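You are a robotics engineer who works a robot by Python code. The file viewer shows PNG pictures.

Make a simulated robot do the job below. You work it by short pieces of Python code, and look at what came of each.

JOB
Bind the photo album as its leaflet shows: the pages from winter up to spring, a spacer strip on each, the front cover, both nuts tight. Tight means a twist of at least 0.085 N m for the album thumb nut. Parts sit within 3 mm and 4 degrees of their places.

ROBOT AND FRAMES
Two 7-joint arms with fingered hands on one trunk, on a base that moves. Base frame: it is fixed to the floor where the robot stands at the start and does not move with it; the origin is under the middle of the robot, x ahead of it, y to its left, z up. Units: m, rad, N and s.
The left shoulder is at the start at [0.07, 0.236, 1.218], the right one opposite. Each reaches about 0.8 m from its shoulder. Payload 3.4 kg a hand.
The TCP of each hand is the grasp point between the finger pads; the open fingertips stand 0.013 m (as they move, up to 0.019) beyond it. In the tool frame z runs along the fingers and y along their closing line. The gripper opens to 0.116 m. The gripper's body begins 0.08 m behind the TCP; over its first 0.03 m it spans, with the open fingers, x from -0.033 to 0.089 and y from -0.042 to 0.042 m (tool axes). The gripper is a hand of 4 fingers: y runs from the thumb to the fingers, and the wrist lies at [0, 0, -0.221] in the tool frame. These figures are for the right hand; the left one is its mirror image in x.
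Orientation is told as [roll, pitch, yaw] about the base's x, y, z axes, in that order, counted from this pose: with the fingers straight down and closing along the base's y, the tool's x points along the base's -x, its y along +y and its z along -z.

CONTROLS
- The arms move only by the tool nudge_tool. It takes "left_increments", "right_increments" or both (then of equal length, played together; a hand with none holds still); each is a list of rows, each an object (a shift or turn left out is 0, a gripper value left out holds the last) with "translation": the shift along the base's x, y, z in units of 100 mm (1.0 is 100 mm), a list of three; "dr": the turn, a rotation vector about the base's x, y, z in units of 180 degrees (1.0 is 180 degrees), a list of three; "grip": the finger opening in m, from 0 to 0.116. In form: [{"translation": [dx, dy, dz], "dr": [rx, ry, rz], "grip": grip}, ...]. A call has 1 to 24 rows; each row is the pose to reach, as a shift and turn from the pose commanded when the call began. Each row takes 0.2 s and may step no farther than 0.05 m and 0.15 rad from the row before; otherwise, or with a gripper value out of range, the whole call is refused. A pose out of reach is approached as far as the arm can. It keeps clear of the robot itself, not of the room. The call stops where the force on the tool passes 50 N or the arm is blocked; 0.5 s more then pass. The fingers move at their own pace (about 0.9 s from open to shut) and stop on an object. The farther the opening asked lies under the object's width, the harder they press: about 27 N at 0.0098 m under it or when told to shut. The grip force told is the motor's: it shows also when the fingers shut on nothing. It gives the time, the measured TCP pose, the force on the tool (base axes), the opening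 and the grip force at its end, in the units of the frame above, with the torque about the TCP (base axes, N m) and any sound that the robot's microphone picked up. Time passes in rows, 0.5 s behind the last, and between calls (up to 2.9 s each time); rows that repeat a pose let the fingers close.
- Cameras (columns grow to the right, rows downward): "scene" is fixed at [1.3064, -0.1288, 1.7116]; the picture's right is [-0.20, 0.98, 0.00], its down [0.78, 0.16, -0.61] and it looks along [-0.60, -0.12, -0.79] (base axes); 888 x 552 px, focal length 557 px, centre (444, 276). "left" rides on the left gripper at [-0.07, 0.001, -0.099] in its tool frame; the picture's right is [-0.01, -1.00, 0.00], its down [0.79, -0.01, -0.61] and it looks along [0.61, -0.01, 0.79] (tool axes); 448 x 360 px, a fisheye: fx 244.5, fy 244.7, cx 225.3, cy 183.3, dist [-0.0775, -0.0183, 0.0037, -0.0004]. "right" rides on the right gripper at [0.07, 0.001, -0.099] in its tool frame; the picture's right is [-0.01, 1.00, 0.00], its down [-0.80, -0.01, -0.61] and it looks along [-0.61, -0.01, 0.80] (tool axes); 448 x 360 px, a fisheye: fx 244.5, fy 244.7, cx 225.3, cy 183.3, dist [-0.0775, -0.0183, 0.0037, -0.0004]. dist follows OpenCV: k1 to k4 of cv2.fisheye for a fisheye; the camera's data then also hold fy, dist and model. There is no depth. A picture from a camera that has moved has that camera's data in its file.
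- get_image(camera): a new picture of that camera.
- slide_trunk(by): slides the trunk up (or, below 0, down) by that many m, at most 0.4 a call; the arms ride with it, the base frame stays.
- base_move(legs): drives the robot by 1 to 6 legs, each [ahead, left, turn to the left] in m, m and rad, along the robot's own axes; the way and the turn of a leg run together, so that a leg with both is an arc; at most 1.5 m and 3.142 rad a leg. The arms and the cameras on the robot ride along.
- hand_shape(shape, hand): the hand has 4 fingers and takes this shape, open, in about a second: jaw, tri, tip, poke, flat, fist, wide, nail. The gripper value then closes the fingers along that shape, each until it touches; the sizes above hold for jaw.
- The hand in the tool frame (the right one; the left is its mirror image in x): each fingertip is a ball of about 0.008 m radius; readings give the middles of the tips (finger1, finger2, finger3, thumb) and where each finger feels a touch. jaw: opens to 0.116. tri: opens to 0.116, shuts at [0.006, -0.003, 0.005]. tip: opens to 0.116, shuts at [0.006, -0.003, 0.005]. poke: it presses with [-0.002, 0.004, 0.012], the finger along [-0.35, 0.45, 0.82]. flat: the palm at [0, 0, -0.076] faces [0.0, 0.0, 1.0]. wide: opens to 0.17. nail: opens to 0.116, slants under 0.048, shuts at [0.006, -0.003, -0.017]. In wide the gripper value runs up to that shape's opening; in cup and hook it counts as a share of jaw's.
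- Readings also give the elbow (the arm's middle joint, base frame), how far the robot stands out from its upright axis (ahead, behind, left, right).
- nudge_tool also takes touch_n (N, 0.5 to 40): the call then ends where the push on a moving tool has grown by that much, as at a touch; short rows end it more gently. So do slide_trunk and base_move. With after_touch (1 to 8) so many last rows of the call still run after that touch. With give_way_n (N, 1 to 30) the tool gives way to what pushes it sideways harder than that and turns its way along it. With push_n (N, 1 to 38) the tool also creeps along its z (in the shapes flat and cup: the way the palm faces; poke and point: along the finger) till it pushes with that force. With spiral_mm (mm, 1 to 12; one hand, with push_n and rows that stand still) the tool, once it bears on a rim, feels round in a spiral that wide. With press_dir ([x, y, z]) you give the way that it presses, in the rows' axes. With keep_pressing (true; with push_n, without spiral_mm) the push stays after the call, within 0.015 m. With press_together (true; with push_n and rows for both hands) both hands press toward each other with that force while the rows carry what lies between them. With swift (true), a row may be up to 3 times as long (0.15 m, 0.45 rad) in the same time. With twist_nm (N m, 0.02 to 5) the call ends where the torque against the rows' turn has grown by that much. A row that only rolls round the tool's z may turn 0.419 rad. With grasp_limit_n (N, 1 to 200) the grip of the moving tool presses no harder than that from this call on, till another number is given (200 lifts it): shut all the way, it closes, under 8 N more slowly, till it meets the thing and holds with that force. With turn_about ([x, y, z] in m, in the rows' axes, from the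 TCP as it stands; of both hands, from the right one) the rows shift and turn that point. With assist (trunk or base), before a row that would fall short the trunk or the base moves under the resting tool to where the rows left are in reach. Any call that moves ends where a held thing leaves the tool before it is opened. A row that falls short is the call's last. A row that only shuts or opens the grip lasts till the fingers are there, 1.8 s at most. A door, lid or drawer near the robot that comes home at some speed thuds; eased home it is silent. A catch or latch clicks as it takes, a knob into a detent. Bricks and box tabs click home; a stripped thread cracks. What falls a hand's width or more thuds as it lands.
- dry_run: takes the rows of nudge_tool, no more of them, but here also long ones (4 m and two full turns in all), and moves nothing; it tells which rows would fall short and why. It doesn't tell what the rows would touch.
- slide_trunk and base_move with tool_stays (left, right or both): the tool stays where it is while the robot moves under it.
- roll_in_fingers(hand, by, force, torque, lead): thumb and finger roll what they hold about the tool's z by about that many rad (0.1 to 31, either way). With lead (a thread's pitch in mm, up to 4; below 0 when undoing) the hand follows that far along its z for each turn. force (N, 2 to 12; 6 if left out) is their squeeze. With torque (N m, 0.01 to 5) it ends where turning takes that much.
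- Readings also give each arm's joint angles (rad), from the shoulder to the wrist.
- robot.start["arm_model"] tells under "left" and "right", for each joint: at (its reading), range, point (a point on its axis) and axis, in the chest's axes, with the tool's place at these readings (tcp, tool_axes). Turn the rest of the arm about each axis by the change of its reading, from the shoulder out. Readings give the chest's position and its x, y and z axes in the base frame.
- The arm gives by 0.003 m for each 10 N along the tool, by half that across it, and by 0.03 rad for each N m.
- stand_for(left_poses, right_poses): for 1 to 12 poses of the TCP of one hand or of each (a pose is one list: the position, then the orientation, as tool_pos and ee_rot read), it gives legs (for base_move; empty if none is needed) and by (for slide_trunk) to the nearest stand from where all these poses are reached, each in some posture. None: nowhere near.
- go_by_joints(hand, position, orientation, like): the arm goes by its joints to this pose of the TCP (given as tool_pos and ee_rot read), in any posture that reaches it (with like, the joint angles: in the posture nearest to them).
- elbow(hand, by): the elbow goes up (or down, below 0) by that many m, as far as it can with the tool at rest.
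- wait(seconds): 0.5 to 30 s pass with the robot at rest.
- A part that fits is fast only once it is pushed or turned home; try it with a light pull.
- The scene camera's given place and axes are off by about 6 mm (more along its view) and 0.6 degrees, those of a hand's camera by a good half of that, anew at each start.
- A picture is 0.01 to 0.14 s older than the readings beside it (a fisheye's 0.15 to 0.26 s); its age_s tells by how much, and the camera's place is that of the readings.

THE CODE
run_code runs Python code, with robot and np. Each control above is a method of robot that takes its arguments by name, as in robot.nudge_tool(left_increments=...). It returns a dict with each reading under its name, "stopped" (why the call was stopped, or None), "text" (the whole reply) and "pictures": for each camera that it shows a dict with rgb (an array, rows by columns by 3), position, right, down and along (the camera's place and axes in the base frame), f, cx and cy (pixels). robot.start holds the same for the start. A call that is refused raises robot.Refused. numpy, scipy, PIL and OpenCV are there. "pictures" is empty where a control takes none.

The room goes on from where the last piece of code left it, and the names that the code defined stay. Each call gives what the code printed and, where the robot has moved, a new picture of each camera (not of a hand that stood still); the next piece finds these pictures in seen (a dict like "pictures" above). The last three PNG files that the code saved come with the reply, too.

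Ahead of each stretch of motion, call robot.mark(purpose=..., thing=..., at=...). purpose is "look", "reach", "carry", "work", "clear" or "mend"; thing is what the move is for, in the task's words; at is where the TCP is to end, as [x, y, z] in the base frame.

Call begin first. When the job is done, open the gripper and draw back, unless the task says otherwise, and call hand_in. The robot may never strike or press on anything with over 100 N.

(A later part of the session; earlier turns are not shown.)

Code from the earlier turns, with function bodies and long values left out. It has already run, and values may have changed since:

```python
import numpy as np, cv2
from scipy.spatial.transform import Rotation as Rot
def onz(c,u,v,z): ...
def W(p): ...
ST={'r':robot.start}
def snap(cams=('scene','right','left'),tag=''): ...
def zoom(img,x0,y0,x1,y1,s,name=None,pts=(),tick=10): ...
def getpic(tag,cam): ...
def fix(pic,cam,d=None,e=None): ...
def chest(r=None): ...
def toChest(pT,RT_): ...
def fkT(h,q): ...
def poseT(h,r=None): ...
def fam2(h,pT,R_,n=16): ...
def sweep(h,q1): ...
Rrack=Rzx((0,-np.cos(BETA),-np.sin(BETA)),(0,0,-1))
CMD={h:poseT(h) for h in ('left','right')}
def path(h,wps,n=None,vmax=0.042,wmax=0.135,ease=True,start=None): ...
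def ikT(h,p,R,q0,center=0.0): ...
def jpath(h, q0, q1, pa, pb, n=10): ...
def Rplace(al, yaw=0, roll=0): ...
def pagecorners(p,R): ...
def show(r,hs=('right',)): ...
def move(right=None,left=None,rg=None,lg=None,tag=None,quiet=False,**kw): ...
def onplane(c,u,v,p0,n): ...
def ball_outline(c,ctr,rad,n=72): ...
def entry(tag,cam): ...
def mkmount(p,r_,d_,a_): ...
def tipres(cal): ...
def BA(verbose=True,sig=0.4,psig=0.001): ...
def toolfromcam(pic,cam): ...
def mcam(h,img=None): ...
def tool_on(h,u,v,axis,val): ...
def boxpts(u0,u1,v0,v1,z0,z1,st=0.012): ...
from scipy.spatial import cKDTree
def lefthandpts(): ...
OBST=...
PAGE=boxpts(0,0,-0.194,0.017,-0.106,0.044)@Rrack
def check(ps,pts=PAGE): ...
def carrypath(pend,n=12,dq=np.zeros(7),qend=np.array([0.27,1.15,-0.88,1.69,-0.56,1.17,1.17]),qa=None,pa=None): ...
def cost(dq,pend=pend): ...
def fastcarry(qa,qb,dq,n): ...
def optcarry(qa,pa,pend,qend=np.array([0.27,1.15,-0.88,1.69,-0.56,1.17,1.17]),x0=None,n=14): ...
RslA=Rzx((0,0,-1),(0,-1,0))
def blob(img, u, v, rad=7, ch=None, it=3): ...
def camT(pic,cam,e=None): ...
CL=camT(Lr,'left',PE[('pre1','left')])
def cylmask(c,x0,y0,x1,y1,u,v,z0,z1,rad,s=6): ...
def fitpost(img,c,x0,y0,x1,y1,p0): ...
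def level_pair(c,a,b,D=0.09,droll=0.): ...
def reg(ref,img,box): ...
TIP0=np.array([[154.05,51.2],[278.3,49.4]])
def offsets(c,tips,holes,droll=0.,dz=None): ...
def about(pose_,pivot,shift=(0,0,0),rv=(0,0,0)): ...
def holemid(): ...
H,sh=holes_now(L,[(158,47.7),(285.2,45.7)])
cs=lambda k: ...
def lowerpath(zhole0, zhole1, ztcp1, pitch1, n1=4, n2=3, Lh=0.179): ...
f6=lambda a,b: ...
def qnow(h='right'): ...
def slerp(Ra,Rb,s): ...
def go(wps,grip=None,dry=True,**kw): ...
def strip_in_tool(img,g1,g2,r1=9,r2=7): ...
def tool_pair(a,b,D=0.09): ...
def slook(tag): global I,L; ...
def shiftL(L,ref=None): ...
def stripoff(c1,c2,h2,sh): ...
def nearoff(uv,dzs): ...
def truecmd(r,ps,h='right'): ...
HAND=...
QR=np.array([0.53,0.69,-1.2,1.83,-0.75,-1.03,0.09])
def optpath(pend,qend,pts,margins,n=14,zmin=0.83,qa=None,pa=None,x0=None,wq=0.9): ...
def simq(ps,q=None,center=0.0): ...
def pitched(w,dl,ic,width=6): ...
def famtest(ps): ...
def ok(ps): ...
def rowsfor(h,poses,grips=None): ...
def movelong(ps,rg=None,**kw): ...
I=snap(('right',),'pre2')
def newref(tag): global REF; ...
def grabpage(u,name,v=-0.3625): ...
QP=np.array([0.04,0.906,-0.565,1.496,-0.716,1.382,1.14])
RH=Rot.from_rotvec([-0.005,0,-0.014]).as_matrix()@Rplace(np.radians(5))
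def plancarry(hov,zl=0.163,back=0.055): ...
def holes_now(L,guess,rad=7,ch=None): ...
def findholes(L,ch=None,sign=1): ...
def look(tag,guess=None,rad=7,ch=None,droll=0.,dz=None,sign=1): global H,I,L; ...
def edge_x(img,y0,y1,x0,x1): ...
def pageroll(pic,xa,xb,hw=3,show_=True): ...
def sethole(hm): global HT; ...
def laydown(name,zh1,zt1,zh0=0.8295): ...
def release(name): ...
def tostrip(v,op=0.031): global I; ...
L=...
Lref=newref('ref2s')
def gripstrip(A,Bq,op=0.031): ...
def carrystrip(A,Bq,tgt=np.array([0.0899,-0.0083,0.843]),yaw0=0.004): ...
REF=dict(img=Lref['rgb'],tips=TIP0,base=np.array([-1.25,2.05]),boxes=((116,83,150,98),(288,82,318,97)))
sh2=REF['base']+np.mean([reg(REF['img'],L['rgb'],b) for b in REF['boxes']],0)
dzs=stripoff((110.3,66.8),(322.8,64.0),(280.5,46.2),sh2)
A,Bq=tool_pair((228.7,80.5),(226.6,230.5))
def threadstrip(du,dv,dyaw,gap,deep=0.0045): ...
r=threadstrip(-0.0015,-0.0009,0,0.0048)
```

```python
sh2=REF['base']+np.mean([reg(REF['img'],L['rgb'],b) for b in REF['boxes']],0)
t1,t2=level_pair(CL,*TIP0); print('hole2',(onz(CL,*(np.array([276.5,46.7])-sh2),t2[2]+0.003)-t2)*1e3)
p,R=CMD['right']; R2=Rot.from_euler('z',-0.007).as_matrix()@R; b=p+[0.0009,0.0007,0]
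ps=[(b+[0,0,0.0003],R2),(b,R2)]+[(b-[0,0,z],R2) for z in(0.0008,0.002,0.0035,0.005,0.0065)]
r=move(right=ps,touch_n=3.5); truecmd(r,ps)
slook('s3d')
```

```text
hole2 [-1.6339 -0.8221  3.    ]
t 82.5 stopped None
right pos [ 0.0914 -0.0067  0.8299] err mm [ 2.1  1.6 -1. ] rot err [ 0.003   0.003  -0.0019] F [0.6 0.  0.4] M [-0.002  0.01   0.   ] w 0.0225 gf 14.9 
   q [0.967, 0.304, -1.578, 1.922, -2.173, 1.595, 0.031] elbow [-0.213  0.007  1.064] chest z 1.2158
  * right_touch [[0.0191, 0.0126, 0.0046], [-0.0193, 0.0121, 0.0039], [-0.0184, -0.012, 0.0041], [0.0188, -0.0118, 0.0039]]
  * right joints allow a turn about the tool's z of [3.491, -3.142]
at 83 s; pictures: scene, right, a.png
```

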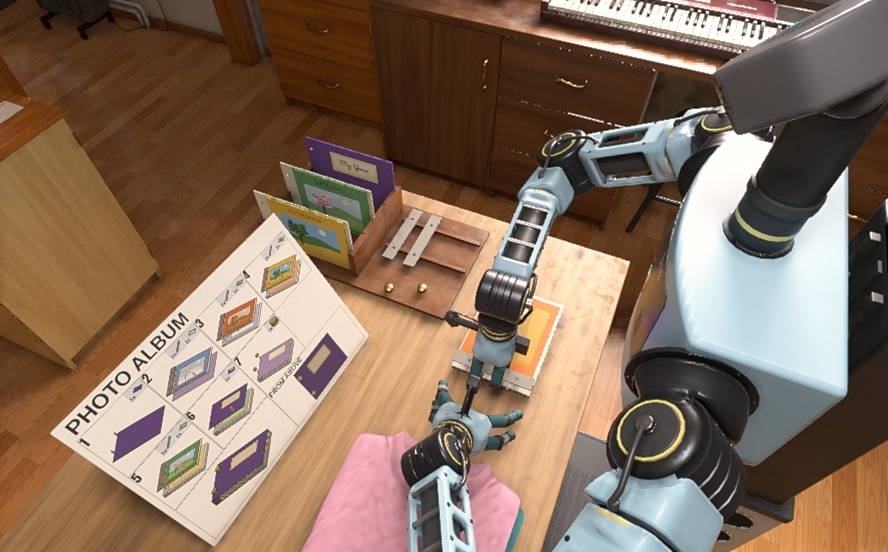

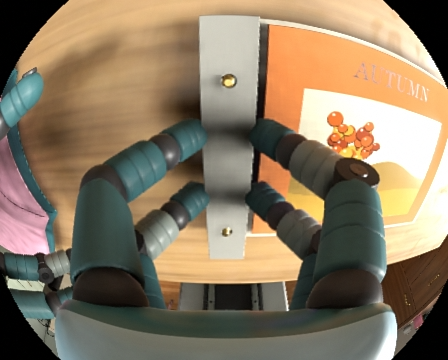

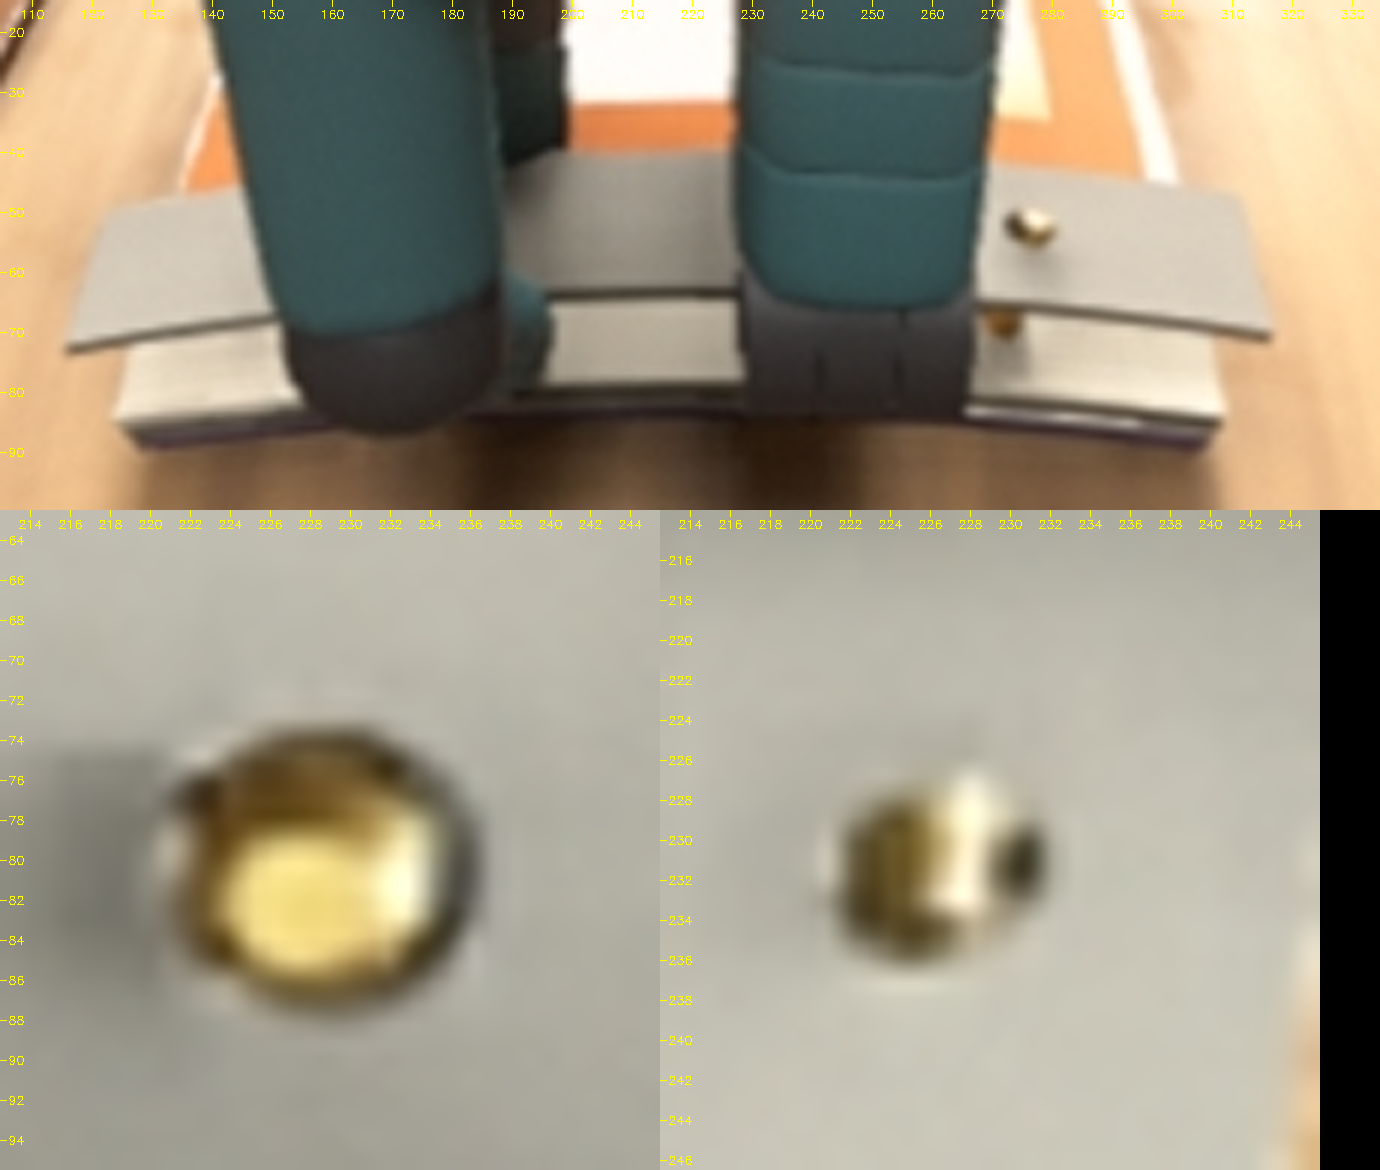

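```python
def dropstrip(zend):
    p,R=CMD['right']
    if p[2]-zend>0.001:
        ps=[(np.r_[p[:2],z],R) for z in np.linspace(p[2],zend,3)[1:]]
        r=move(right=ps,touch_n=4); truecmd(r,ps)
    p=CMD['right'][0]
    robot.mark(purpose='clear',thing='spacer strip',at=W(np.r_[p[0]-0.005,p[1]-0.003,0.862]).tolist())
    return move(right=[(p,R),(p+[0,0,0.004],R),(p+[0,0,0.02],R),(np.r_[p[0]-0.005,p[1]-0.003,0.862],R)],rg=[0.032]*4)
def topage(u,name):
    global I
    pre=(np.array([u,-0.305,0.921]),Rrack)
    w=optpath(pre,QR,HAND,dict(left=0.05,rack=0.04,wall=0.04,leaf=0.06,album=0.035),zmin=0.84,x0=np.r_[0,0.6,0.3,0.2,0,0.3,0,np.zeros(7)])
    ic=int(np.argmin(np.abs(ST['Q'][:,5]))); w2=pitched(w,0.12,ic)
    cl={k:min(float(t.query(p+HAND@R.T)[0].min()) for p,R in w2[1:]) for k,t in OBST.items()}; print(ic,cl)
    ps=path('right',w2,n=24,wmax=0.146,vmax=0.046); t=ok(ps); print(t,famtest(w2))
    if t!='ok' or min(cl.values())<0.018: return None
    robot.mark(purpose='reach',thing=name,at=W((u,-0.3625,0.914)).tolist())
    r=movelong(ps,rg=[0.032]*6+[0.015]*18)
    I=snap(('right',),'pre'); zoom(I['right']['rgb'],130,40,330,240,5,'a.png'); return r
dropstrip(0.8265)
r=topage(-0.0178,'summer page')
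Lref=newref('ref3'); zoom(Lref['rgb'],110,20,330,100,7,'c.png')
```

```text
t 83.5 stopped None
right pos [ 0.0912 -0.0064  0.8274] err mm [1.9 1.9 0.9] rot err [0.004  0.003  0.0001] F [ 0.3 -0.  -0.4] M [-0.025 -0.026 -0.01 ] w 0.0225 gf 15.3 
   q [0.962, 0.302, -1.585, 1.913, -2.18, 1.585, 0.03] elbow [-0.211  0.008  1.058] chest z 1.2158
  * right_touch [[0.0182, 0.0116, 0.0037], [-0.0183, 0.0107, 0.0034], [-0.0186, -0.0123, 0.0019], [0.0183, -0.0122, 0.0045]]
  * right joints allow a turn about the tool's z of [3.491, -3.142]
t 85.6 stopped None
right pos [ 0.0861 -0.0099  0.8617] err mm [ 1.8  1.4 -0.3] rot err [0.002  0.003  0.0001] F [-0.  -0.4  0.5] M [-0.022  0.005 -0.02 ] w 0.0316 gf 0.0 
   q [1.009, 0.326, -1.531, 1.988, -2.115, 1.653, 0.049] elbow [-0.22   0.     1.078] chest z 1.2158
  * right joints allow a turn about the tool's z of [3.316, -3.142]
qb [ 0.58  0.51 -1.22  1.66 -0.76 -1.04  0.07] 0.0
9 {'leaf': 0.06582029315618793, 'rack': 0.023573910519576552, 'wall': 0.02478855909987109, 'left': 0.039740359660282894, 'album': 0.031692702824703704}
ok ['ok', 'ok', 'ok']
t 91.0 stopped None
right pos [-0.0154 -0.304   0.9226] err mm [2.4 1.  1.6] rot err [-0.0008 -0.0007 -0.0036] F [-0.6  0.7 -0.6] M [-0.01  -0.002 -0.02 ] w 0.0155 gf 0.0 
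   q [0.145, 0.195, -0.641, 1.669, -0.986, -0.691, -0.325] elbow [-0.194  0.169  0.952] chest z 1.2159
  * right joints allow a turn about the tool's z of [1.396, -3.84]
at 91 s; pictures: scene, right, a.png, b.png, c.png
```

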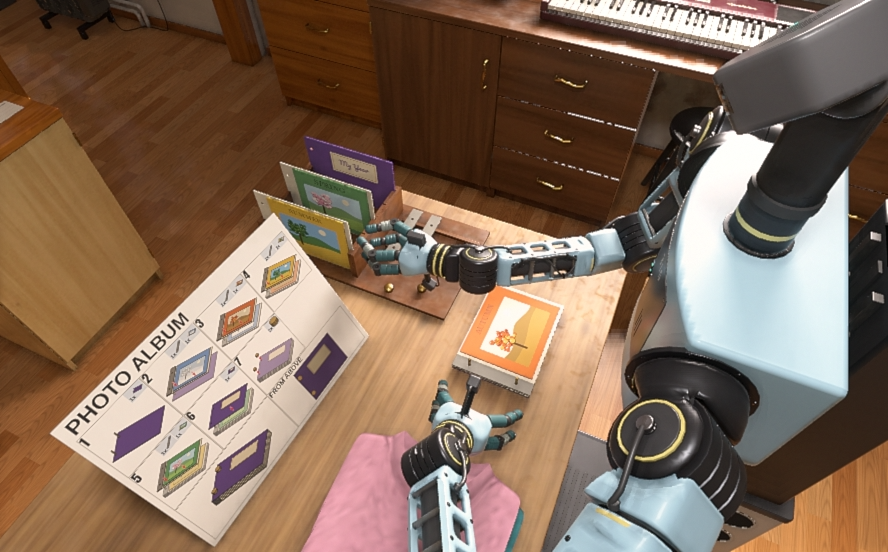

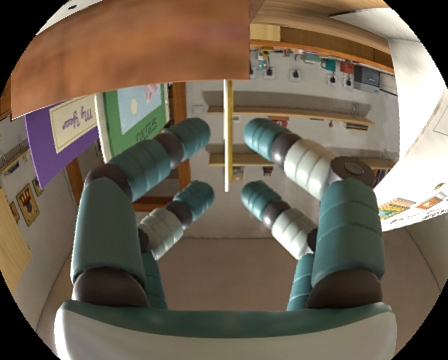

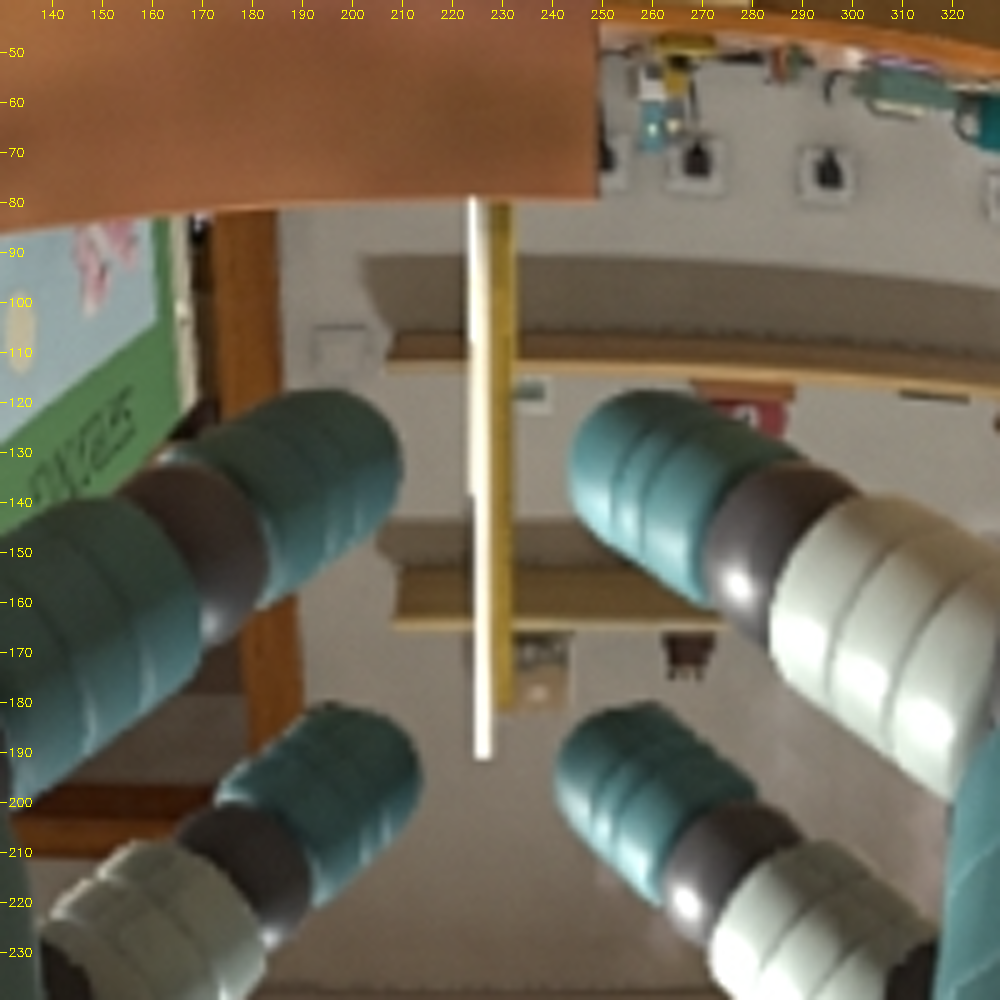

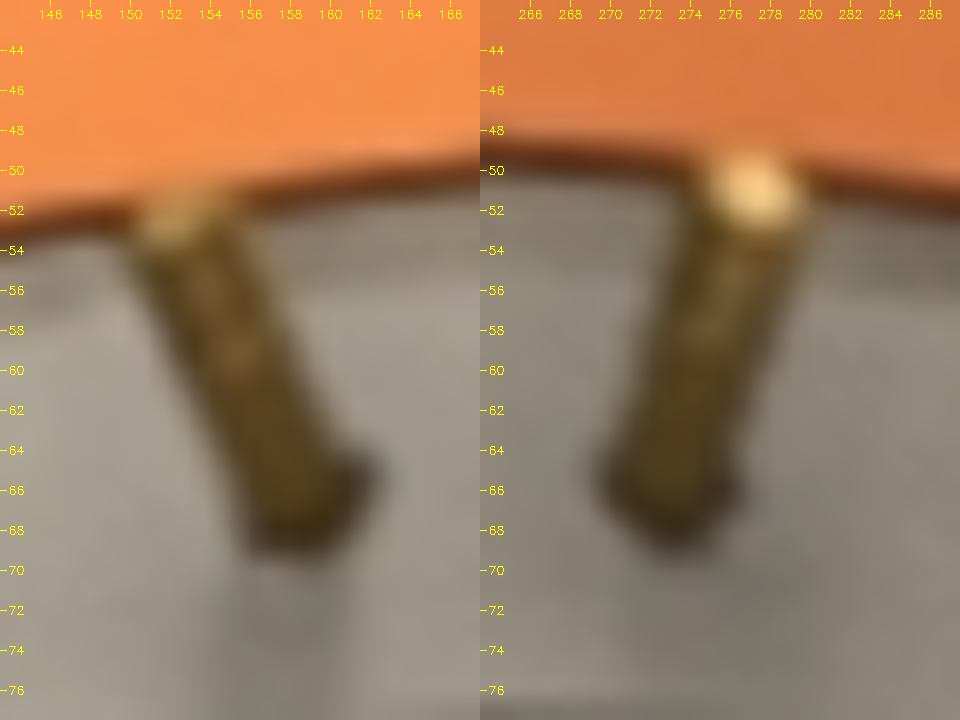

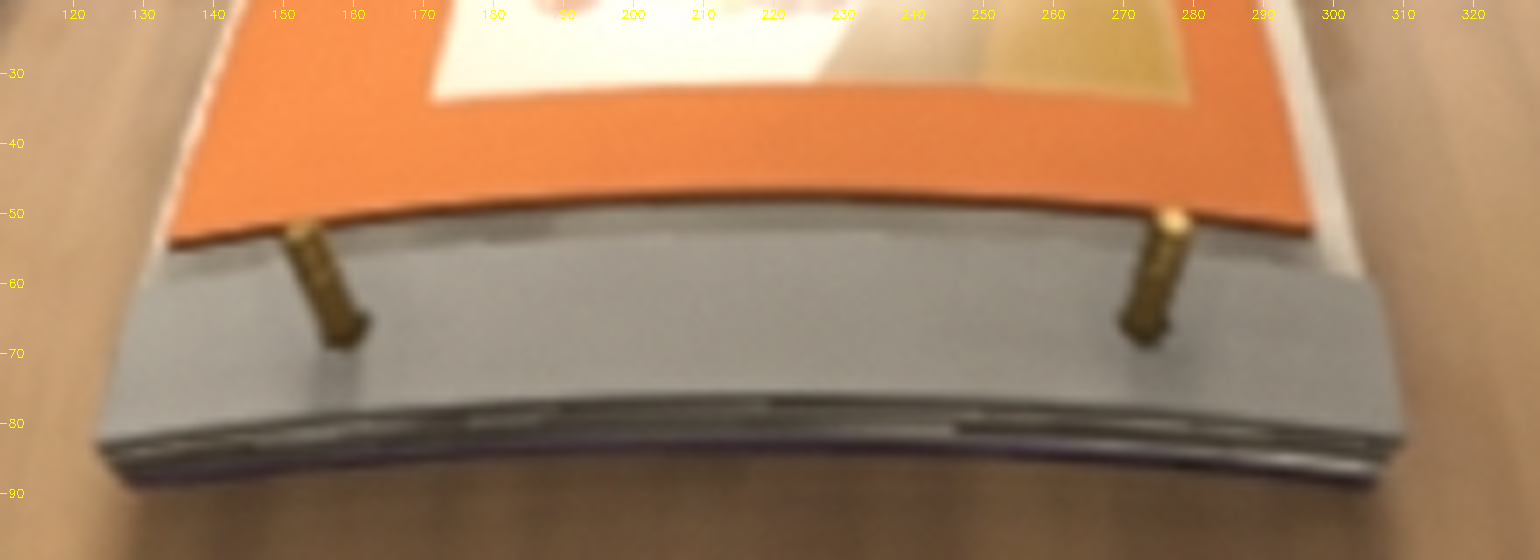

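```python
REF=dict(img=Lref['rgb'],tips=TIP0,base=np.array([-1.3,1.55]),boxes=((116,77,160,97),(280,75,318,96)))
OBST['wall']=cKDTree(np.vstack([boxpts(-0.215,0.0,-0.35,-0.335,0.80,0.877),boxpts(-0.215,0.0,-0.568,-0.55,0.80,0.877)]))
def setrack(us): OBST['rack']=cKDTree(np.vstack([boxpts(u-0.002,u+0.004,-0.556,-0.345,0.81,0.957) for u in us]) if us else np.array([[9,9,9.]]))
r=grabpage(-0.0174,'summer'); print(r['right_fingertips'])
setrack([-0.196,-0.106])
hov=(np.array([-0.0892,-0.0385,0.875]),Rot.from_rotvec([0.01,0,0]).as_matrix()@RH)
w1,w=plancarry(hov,zl=0.115,back=0.045)
ps=path('right',w1+w,n=24,vmax=0.03,wmax=0.12); print(ok(ps),simq(ps)[-1].round(2))
print(max(np.linalg.norm(a[0]-b[0]) for a,b in zip(ps,ps[1:])),max(Rot.from_matrix(b[1]@a[1].T).magnitude() for a,b in zip(ps,ps[1:])))
```

```text
t 93.4 stopped None
right pos [-0.017  -0.3622  0.9145] err mm [0.4 0.3 0.5] rot err [0.0002 0.0003 0.0025] F [-0.7  0.  -0.6] M [-0.007  0.029  0.04 ] w 0.0023 gf 26.6 
   q [0.318, 0.12, -0.613, 1.405, -1.0, -0.597, -0.262] elbow [-0.172  0.117  0.964] chest z 1.2158
  * left_mean force [-0.25, 0.19, 0.16]
  * right_mean force [-0.09, 0.02, 0.47]
  * right_touch [[0.0192, 0.0029, 0.0039], [-0.0188, 0.0034, 0.0038], [-0.0191, -0.0022, 0.0042], [0.0186, -0.0018, 0.0043]]
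  * right joints allow a turn about the tool's z of [1.222, -3.84]
[[0.0196, 0.0077, 0.0039], [-0.019, 0.0076, 0.0043], [-0.0187, -0.0073, 0.0039], [0.0197, -0.0063, 0.0043]]
qb [ 0.04  0.92 -0.55  1.5  -0.7   1.38  1.16] 0.0
[-0.082 -0.322  1.027] minz 0.923 {'leaf': 0.161, 'rack': 0.028, 'wall': 0.048, 'left': 0.32, 'album': 0.255}
[-0.15  -0.31   1.023] minz 0.922 {'leaf': 0.215, 'rack': 0.011, 'wall': 0.048, 'left': 0.357, 'album': 0.254}
[-0.196 -0.29   1.025] minz 0.928 {'leaf': 0.254, 'rack': 0.028, 'wall': 0.058, 'left': 0.38, 'album': 0.248}
[-0.21  -0.273  1.036] minz 0.941 {'leaf': 0.254, 'rack': 0.033, 'wall': 0.077, 'left': 0.381, 'album': 0.241}
[-0.196 -0.259  1.049] minz 0.955 {'leaf': 0.197, 'rack': 0.034, 'wall': 0.099, 'left': 0.359, 'album': 0.228}
[-0.17  -0.245  1.053] minz 0.960 {'leaf': 0.122, 'rack': 0.056, 'wall': 0.116, 'left': 0.325, 'album': 0.207}
[-0.15  -0.228  1.045] minz 0.953 {'leaf': 0.072, 'rack': 0.094, 'wall': 0.122, 'left': 0.291, 'album': 0.177}
[-0.147 -0.211  1.026] minz 0.938 {'leaf': 0.067, 'rack': 0.111, 'wall': 0.115, 'left': 0.255, 'album': 0.142}
[-0.158 -0.193  1.004] minz 0.924 {'leaf': 0.087, 'rack': 0.107, 'wall': 0.114, 'left': 0.221, 'album': 0.112}
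[-0.17  -0.172  0.983] minz 0.913 {'leaf': 0.114, 'rack': 0.096, 'wall': 0.12, 'left': 0.181, 'album': 0.093}
[-0.17  -0.145  0.96 ] minz 0.901 {'leaf': 0.135, 'rack': 0.111, 'wall': 0.123, 'left': 0.136, 'album': 0.077}
[-0.153 -0.114  0.934] minz 0.886 {'leaf': 0.131, 'rack': 0.159, 'wall': 0.134, 'left': 0.093, 'album': 0.06}
[-0.123 -0.077  0.905] minz 0.872 {'leaf': 0.14, 'rack': 0.216, 'wall': 0.189, 'left': 0.068, 'album': 0.039}
[-0.089 -0.039  0.875] minz 0.858 {'leaf': 0.175, 'rack': 0.263, 'wall': 0.251, 'left': 0.047, 'album': 0.026}
ok [ 0.06  0.94 -0.6   1.5  -0.67  1.37  1.14  0.  ]
0.03937254661164724 0.1574874505462728
at 93 s; pictures: scene, right
```

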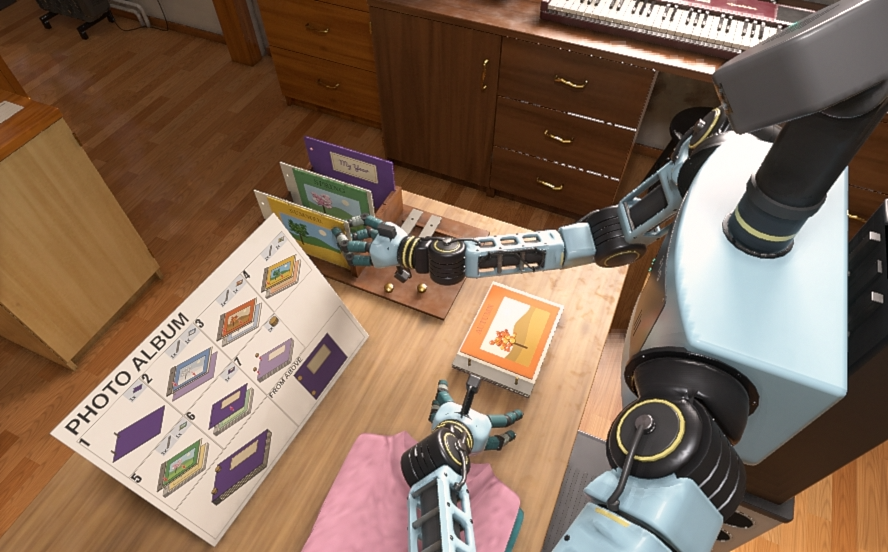

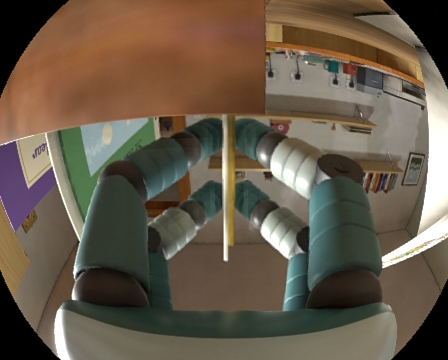

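```python
def setrack(u0,u1): OBST['rack']=cKDTree(boxpts(u0,u1,-0.556,-0.345,0.87,0.957))
setrack(-0.2,-0.1)
def plancarry(hov,zl=0.163,back=0.055,x0=np.r_[-0.3,0.2,0.4,0.2,0,0,0,np.zeros(7)],du=0.003):
    g=CMD['right'][0]; lf=(g+[du,back,zl],Rrack)
    w1=[(g+[0,0,0.04],Rrack),(g+[0,0,0.08],Rrack),(g+[du*0.3,back*0.3,0.08+(zl-0.08)*0.6],Rrack),lf]
    ql,e=ikT('right',*lf,qnow())
    w=optpath(hov,QP,PAGE[::2],dict(leaf=0.06,left=0.05,rack=0.035,wall=0.04,album=0.05),zmin=0.855,qa=ql,pa=lf,x0=x0,wq=0.4)
    dense=path('right',w,n=60,start=lf,ease=False)
    cl={k:round(min(float(t.query(p+PAGE@R.T)[0].min()) for p,R in dense),3) for k,t in OBST.items()}
    ps=path('right',w1+w,n=24,vmax=0.032,wmax=0.12)
    stp=(max(np.linalg.norm(a[0]-b[0]) for a,b in zip(ps,ps[1:])),max(Rot.from_matrix(b[1]@a[1].T).magnitude() for a,b in zip(ps,ps[1:])))
    print(np.array([p for p,_ in w]).round(3).tolist()); print(cl,stp,ok(ps),simq(ps)[-1].round(2)); return ps
ps=plancarry(hov,zl=0.15,back=0.07,du=-0.005)
```

```text
qb [ 0.04  0.92 -0.55  1.5  -0.7   1.38  1.16] 0.0
[[-0.039, -0.28, 1.048], [-0.053, -0.265, 1.034], [-0.068, -0.248, 1.022], [-0.083, -0.231, 1.011], [-0.097, -0.213, 1.001], [-0.109, -0.195, 0.992], [-0.117, -0.176, 0.983], [-0.122, -0.157, 0.974], [-0.127, -0.137, 0.962], [-0.13, -0.116, 0.948], [-0.13, -0.096, 0.931], [-0.122, -0.076, 0.911], [-0.107, -0.057, 0.892], [-0.089, -0.039, 0.875]]
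{'leaf': 0.055, 'rack': 0.062, 'wall': 0.038, 'left': 0.047, 'album': 0.026} (np.float64(0.034047853935215144), 0.12767931836126512) ok [ 0.21  1.03 -0.84  1.5  -0.52  1.3   1.04  0.  ]
at 93 s; pictures: scene
```

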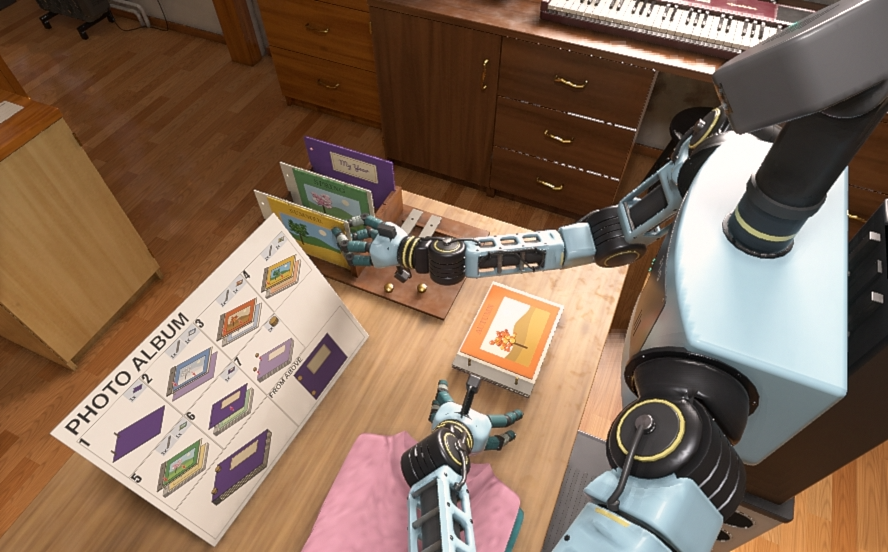

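```python
def autoroll(pic):
    xa=edge_x(pic['rgb'],47,54,205,218); xb=edge_x(pic['rgb'],97,104,205,218)
    return pageroll(pic,xa,xb,2)
robot.mark(purpose='carry',thing='summer page',at=W((-0.088,-0.039,0.847)).tolist())
r=move(right=ps); look('hov3'); ro=autoroll(I['right']); d,yaw,hm=offsets(CL,TIP0,H-ST['sh'],droll=0.09*ro)
```

```text
t 98.8 stopped None
right pos [-0.0887 -0.0368  0.8758] err mm [0.5 1.7 0.8] rot err [-0.0011 -0.0002 -0.0007] F [-0.1  0.5 -0.2] M [-0.008  0.08   0.   ] w 0.0025 gf 27.1 
   q [0.199, 1.04, -0.841, 1.529, -0.515, 1.285, 1.042] elbow [-0.383  0.177  1.066] chest z 1.2167
  * right_touch [[0.0191, 0.0031, 0.0028], [-0.0187, 0.0027, 0.004], [-0.0191, -0.002, 0.0042], [0.0178, -0.0017, 0.0046]]
  * right joints allow a turn about the tool's z of [2.094, -4.363]
holes [array([152.35,  43.71]), array([281.84,  41.8 ])] [array([5.4, 7.7]), array([5.9, 8.4])] shift [[-0.18, 0.83], [0.3, 0.77]]
tips [ 0.0898 -0.0503  0.832 ] [0.0893 0.0397 0.832 ] 
holes-tips mm [-1.53  1.83 10.43] [-2.01  1.82 10.43] mid [-1.77  1.83 10.43] yaw 0.0053
edge px [209.48 209.38 210.13 209.95 210.82] z [0.8364 0.836  0.8366 0.8361 0.8368] roll -0.0051
tips [ 0.0898 -0.0503  0.832 ] [0.0893 0.0397 0.832 ] 
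holes-tips mm [-1.34  1.91 10.64] [-2.24  1.9  10.18] mid [-1.79  1.91 10.41] yaw 0.01
at 99 s; pictures: scene, right, a.png
```

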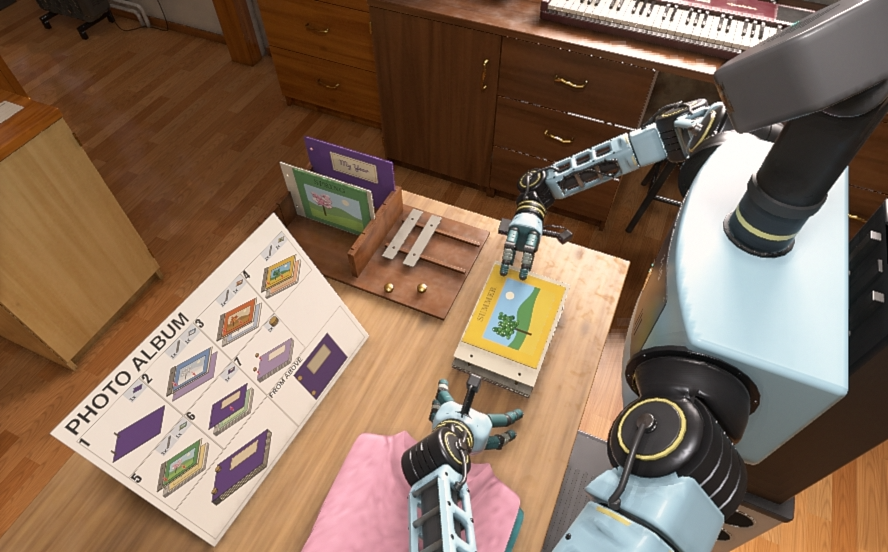

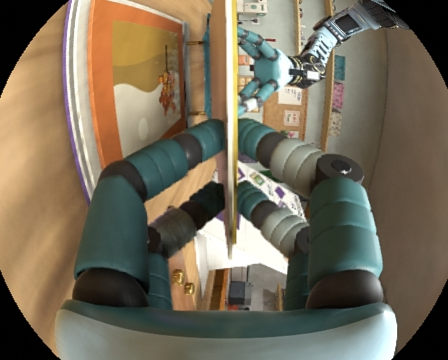

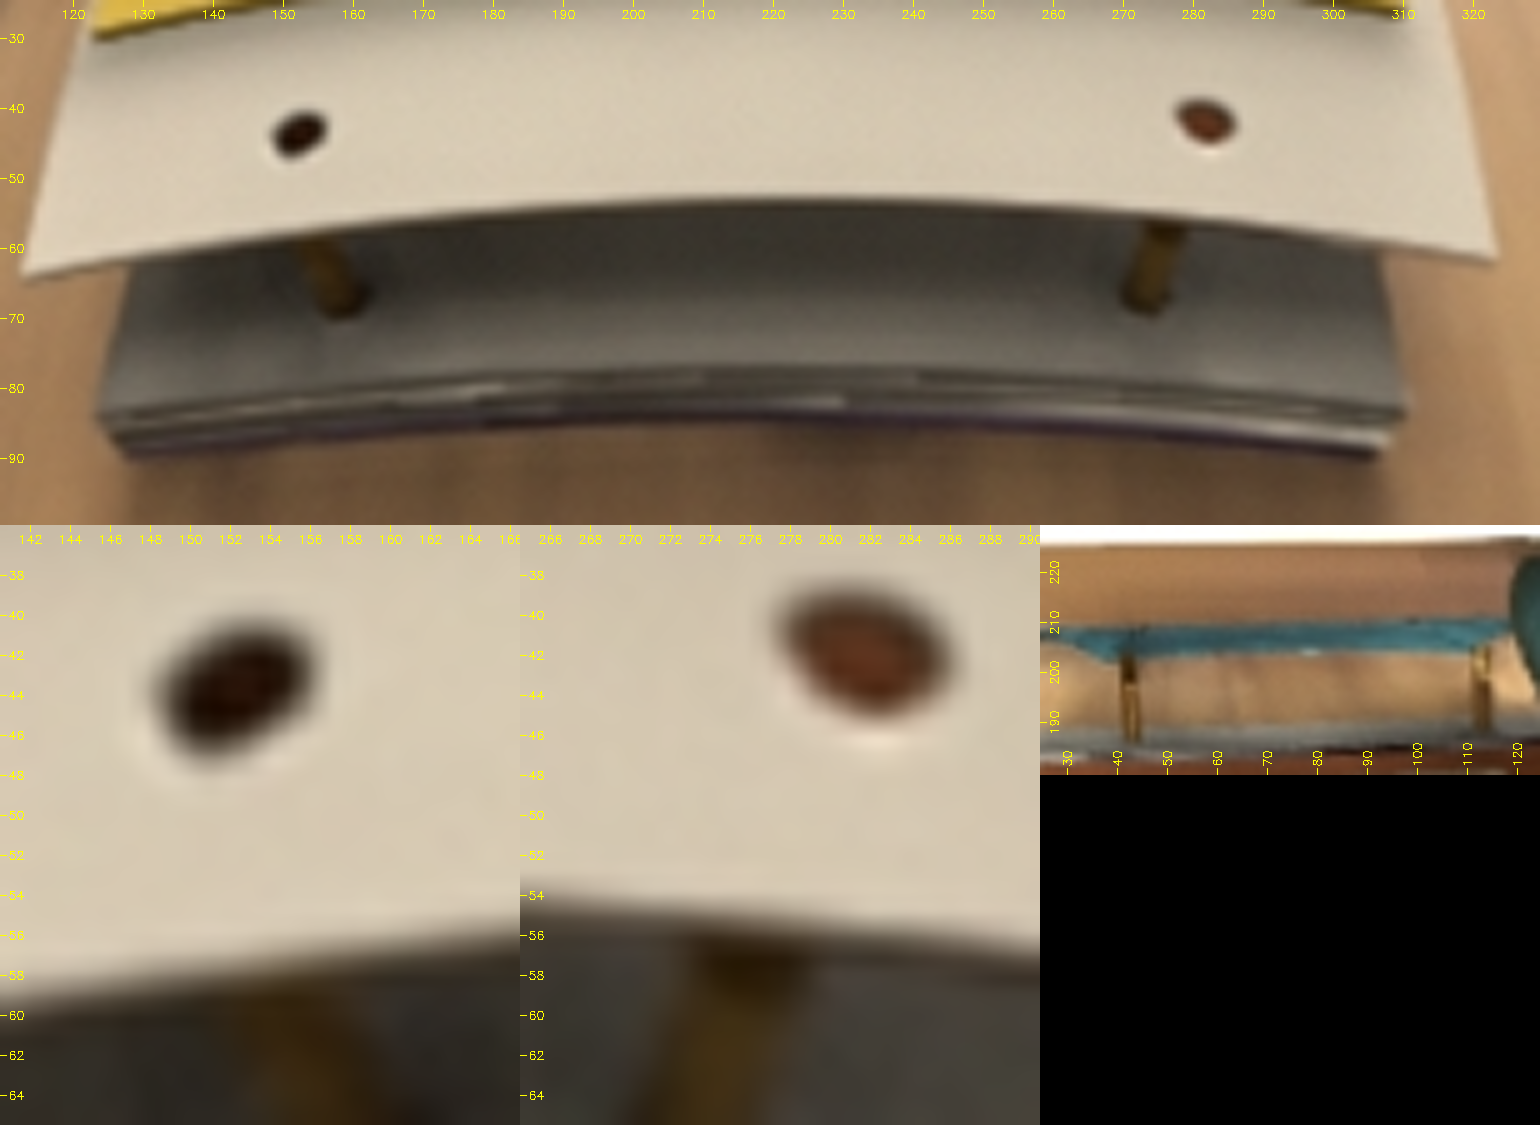

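```python
sethole(hm)
tg=about(CMD['right'],holemid(),(0.0014,-0.0019,-0.0066),(0.004,0,-0.008))
r=move(right=path('right',[tg],n=3))
d,yaw,hm=look('hov3b'); ro=autoroll(I['right'])
```

```text
t 100.6 stopped None
right pos [-0.0874 -0.0383  0.8693] err mm [0.6 0.9 1. ] rot err [-0.0033  0.0021 -0.0006] F [-0.2  0.4 -0.6] M [-0.004  0.02   0.01 ] w 0.0024 gf 26.7 
   q [0.199, 1.025, -0.845, 1.506, -0.52, 1.281, 1.033] elbow [-0.38   0.176  1.063] chest z 1.2167
  * right_touch [[0.0188, 0.0032, 0.0028], [-0.0194, 0.0029, 0.0035], [-0.0187, -0.0018, 0.0034], [0.0181, -0.0021, 0.004]]
  * right joints allow a turn about the tool's z of [2.094, -4.363]
holes [array([151.46,  49.96]), array([277.45,  48.13])] [array([5. , 7.6]), array([5.5, 8.3])] shift [[-0.14, 1.18], [0.1, 1.01]]
tips [ 0.0898 -0.0503  0.832 ] [0.0893 0.0397 0.832 ] 
holes-tips mm [-1.06 -0.25  3.87] [-0.88 -0.25  3.87] mid [-0.97 -0.25  3.87] yaw -0.002
edge px [207.46 207.99 208.55 208.42 208.26] z [0.8269 0.8272 0.8275 0.827  0.8263] roll 0.0080
at 101 s; pictures: scene, right, a.png
```

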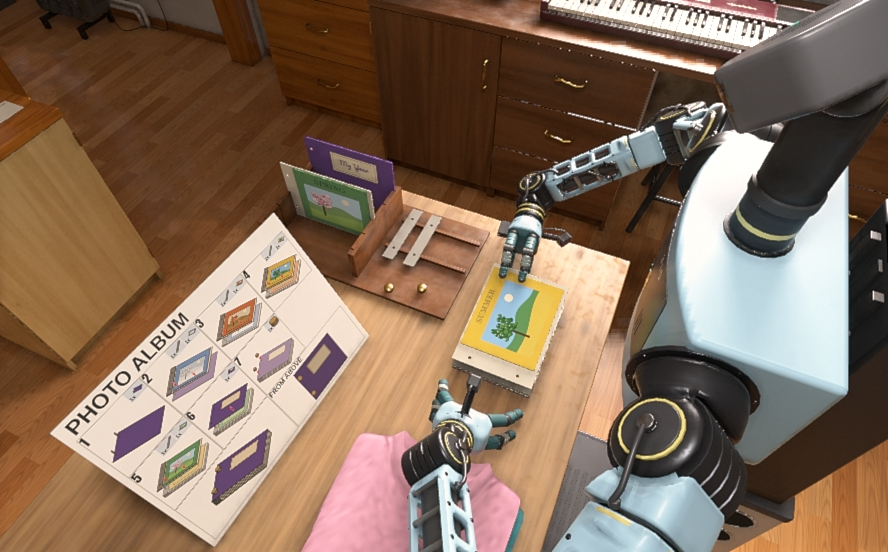

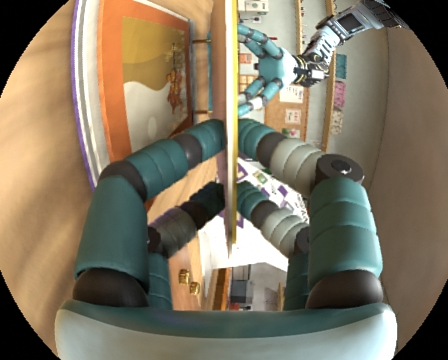

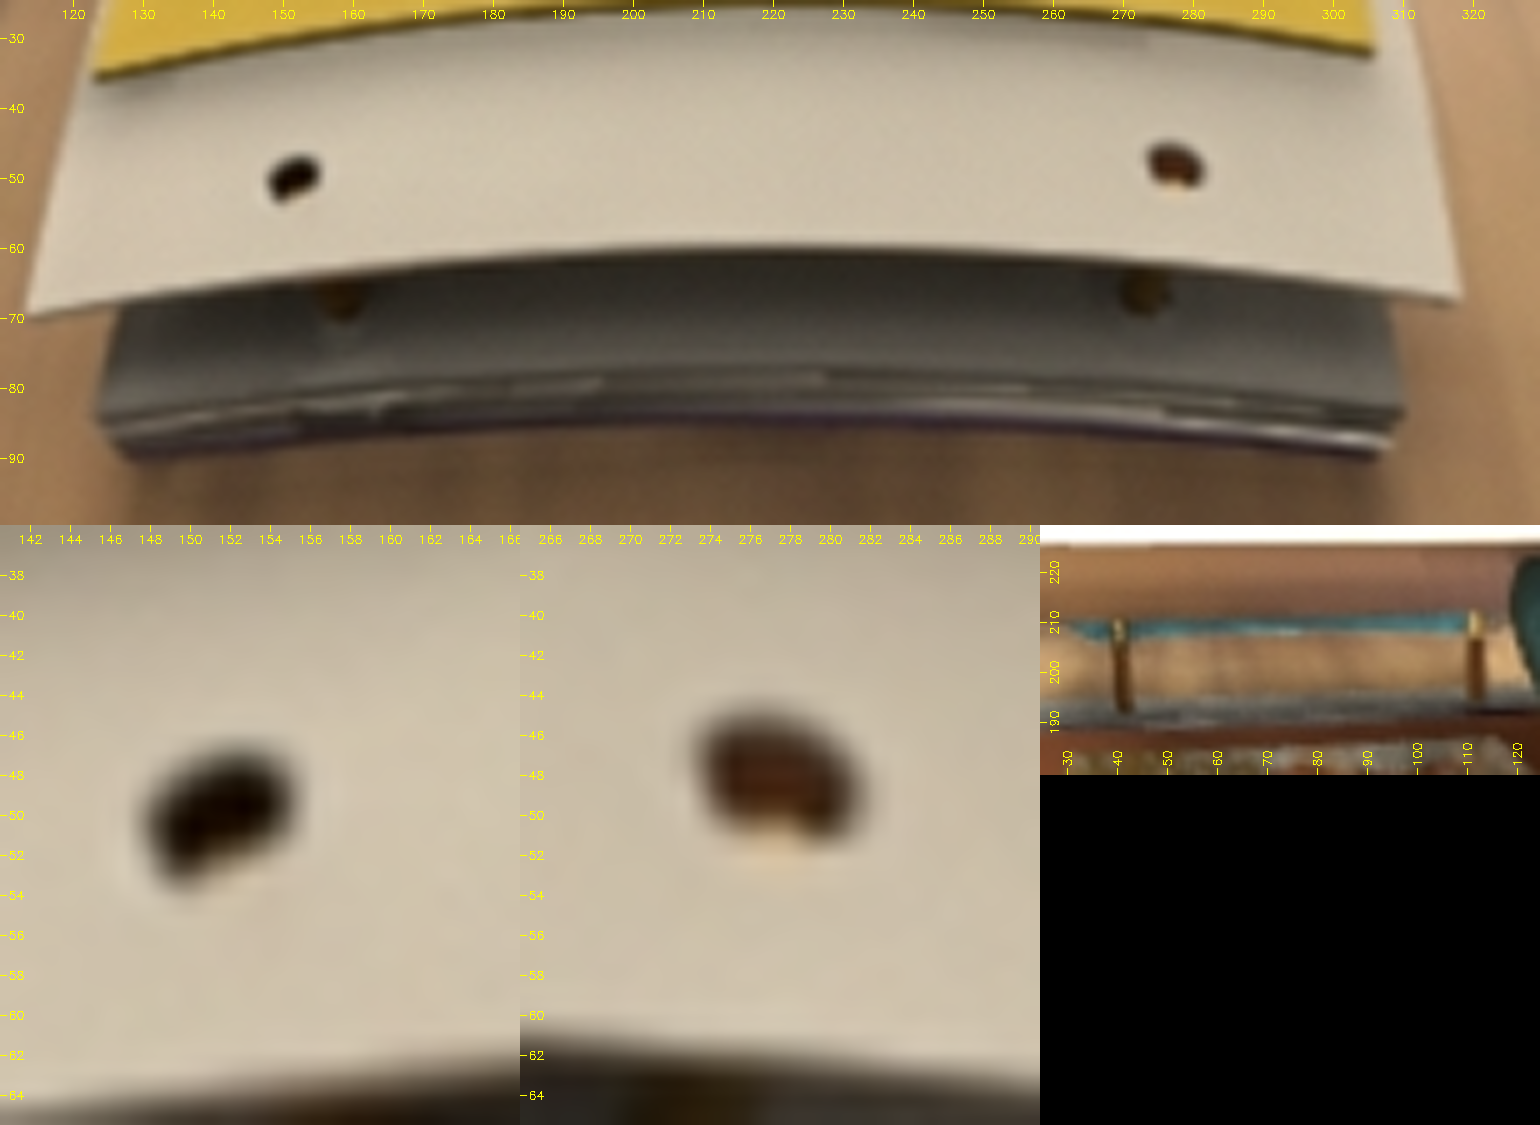

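```python
p,R=CMD['right']; b=p+[0.0006,0.0002,0]
r=move(right=[(b-[0,0,z],R) for z in(0.0008,0.0025,0.0045,0.007)])
look('hov3c',guess=TIP0+[-1,3]);
```

```text
t 101.8 stopped None
right pos [-0.0865 -0.0375  0.8609] err mm [ 1.   1.4 -0.4] rot err [-0.0033  0.0021 -0.0006] F [-0.4  0.8 -1.8] M [-0.026  0.025  0.04 ] w 0.0022 gf 26.7 
   q [0.199, 1.005, -0.852, 1.482, -0.527, 1.286, 1.021] elbow [-0.38   0.175  1.06 ] chest z 1.2166
  * right_touch [[0.0186, 0.0038, 0.0026], [-0.0181, 0.0032, 0.004], [-0.0182, -0.0017, 0.004], [0.0189, -0.0022, 0.0038]]
  * right joints allow a turn about the tool's z of [2.094, -4.363]
holes [array([152.84,  56.04]), array([277.31,  51.61])] [array([5.9, 7.7]), array([2.7, 3.1])] shift [[1.82, 4.07], [0.11, 1.07]]
tips [ 0.0898 -0.0503  0.832 ] [0.0893 0.0397 0.832 ] 
holes-tips mm [ 1.1  -0.36  0.54] [-1.5  -0.42  0.54] mid [-0.2  -0.39  0.54] yaw 0.0288
at 102 s; pictures: scene, right, a.png
```

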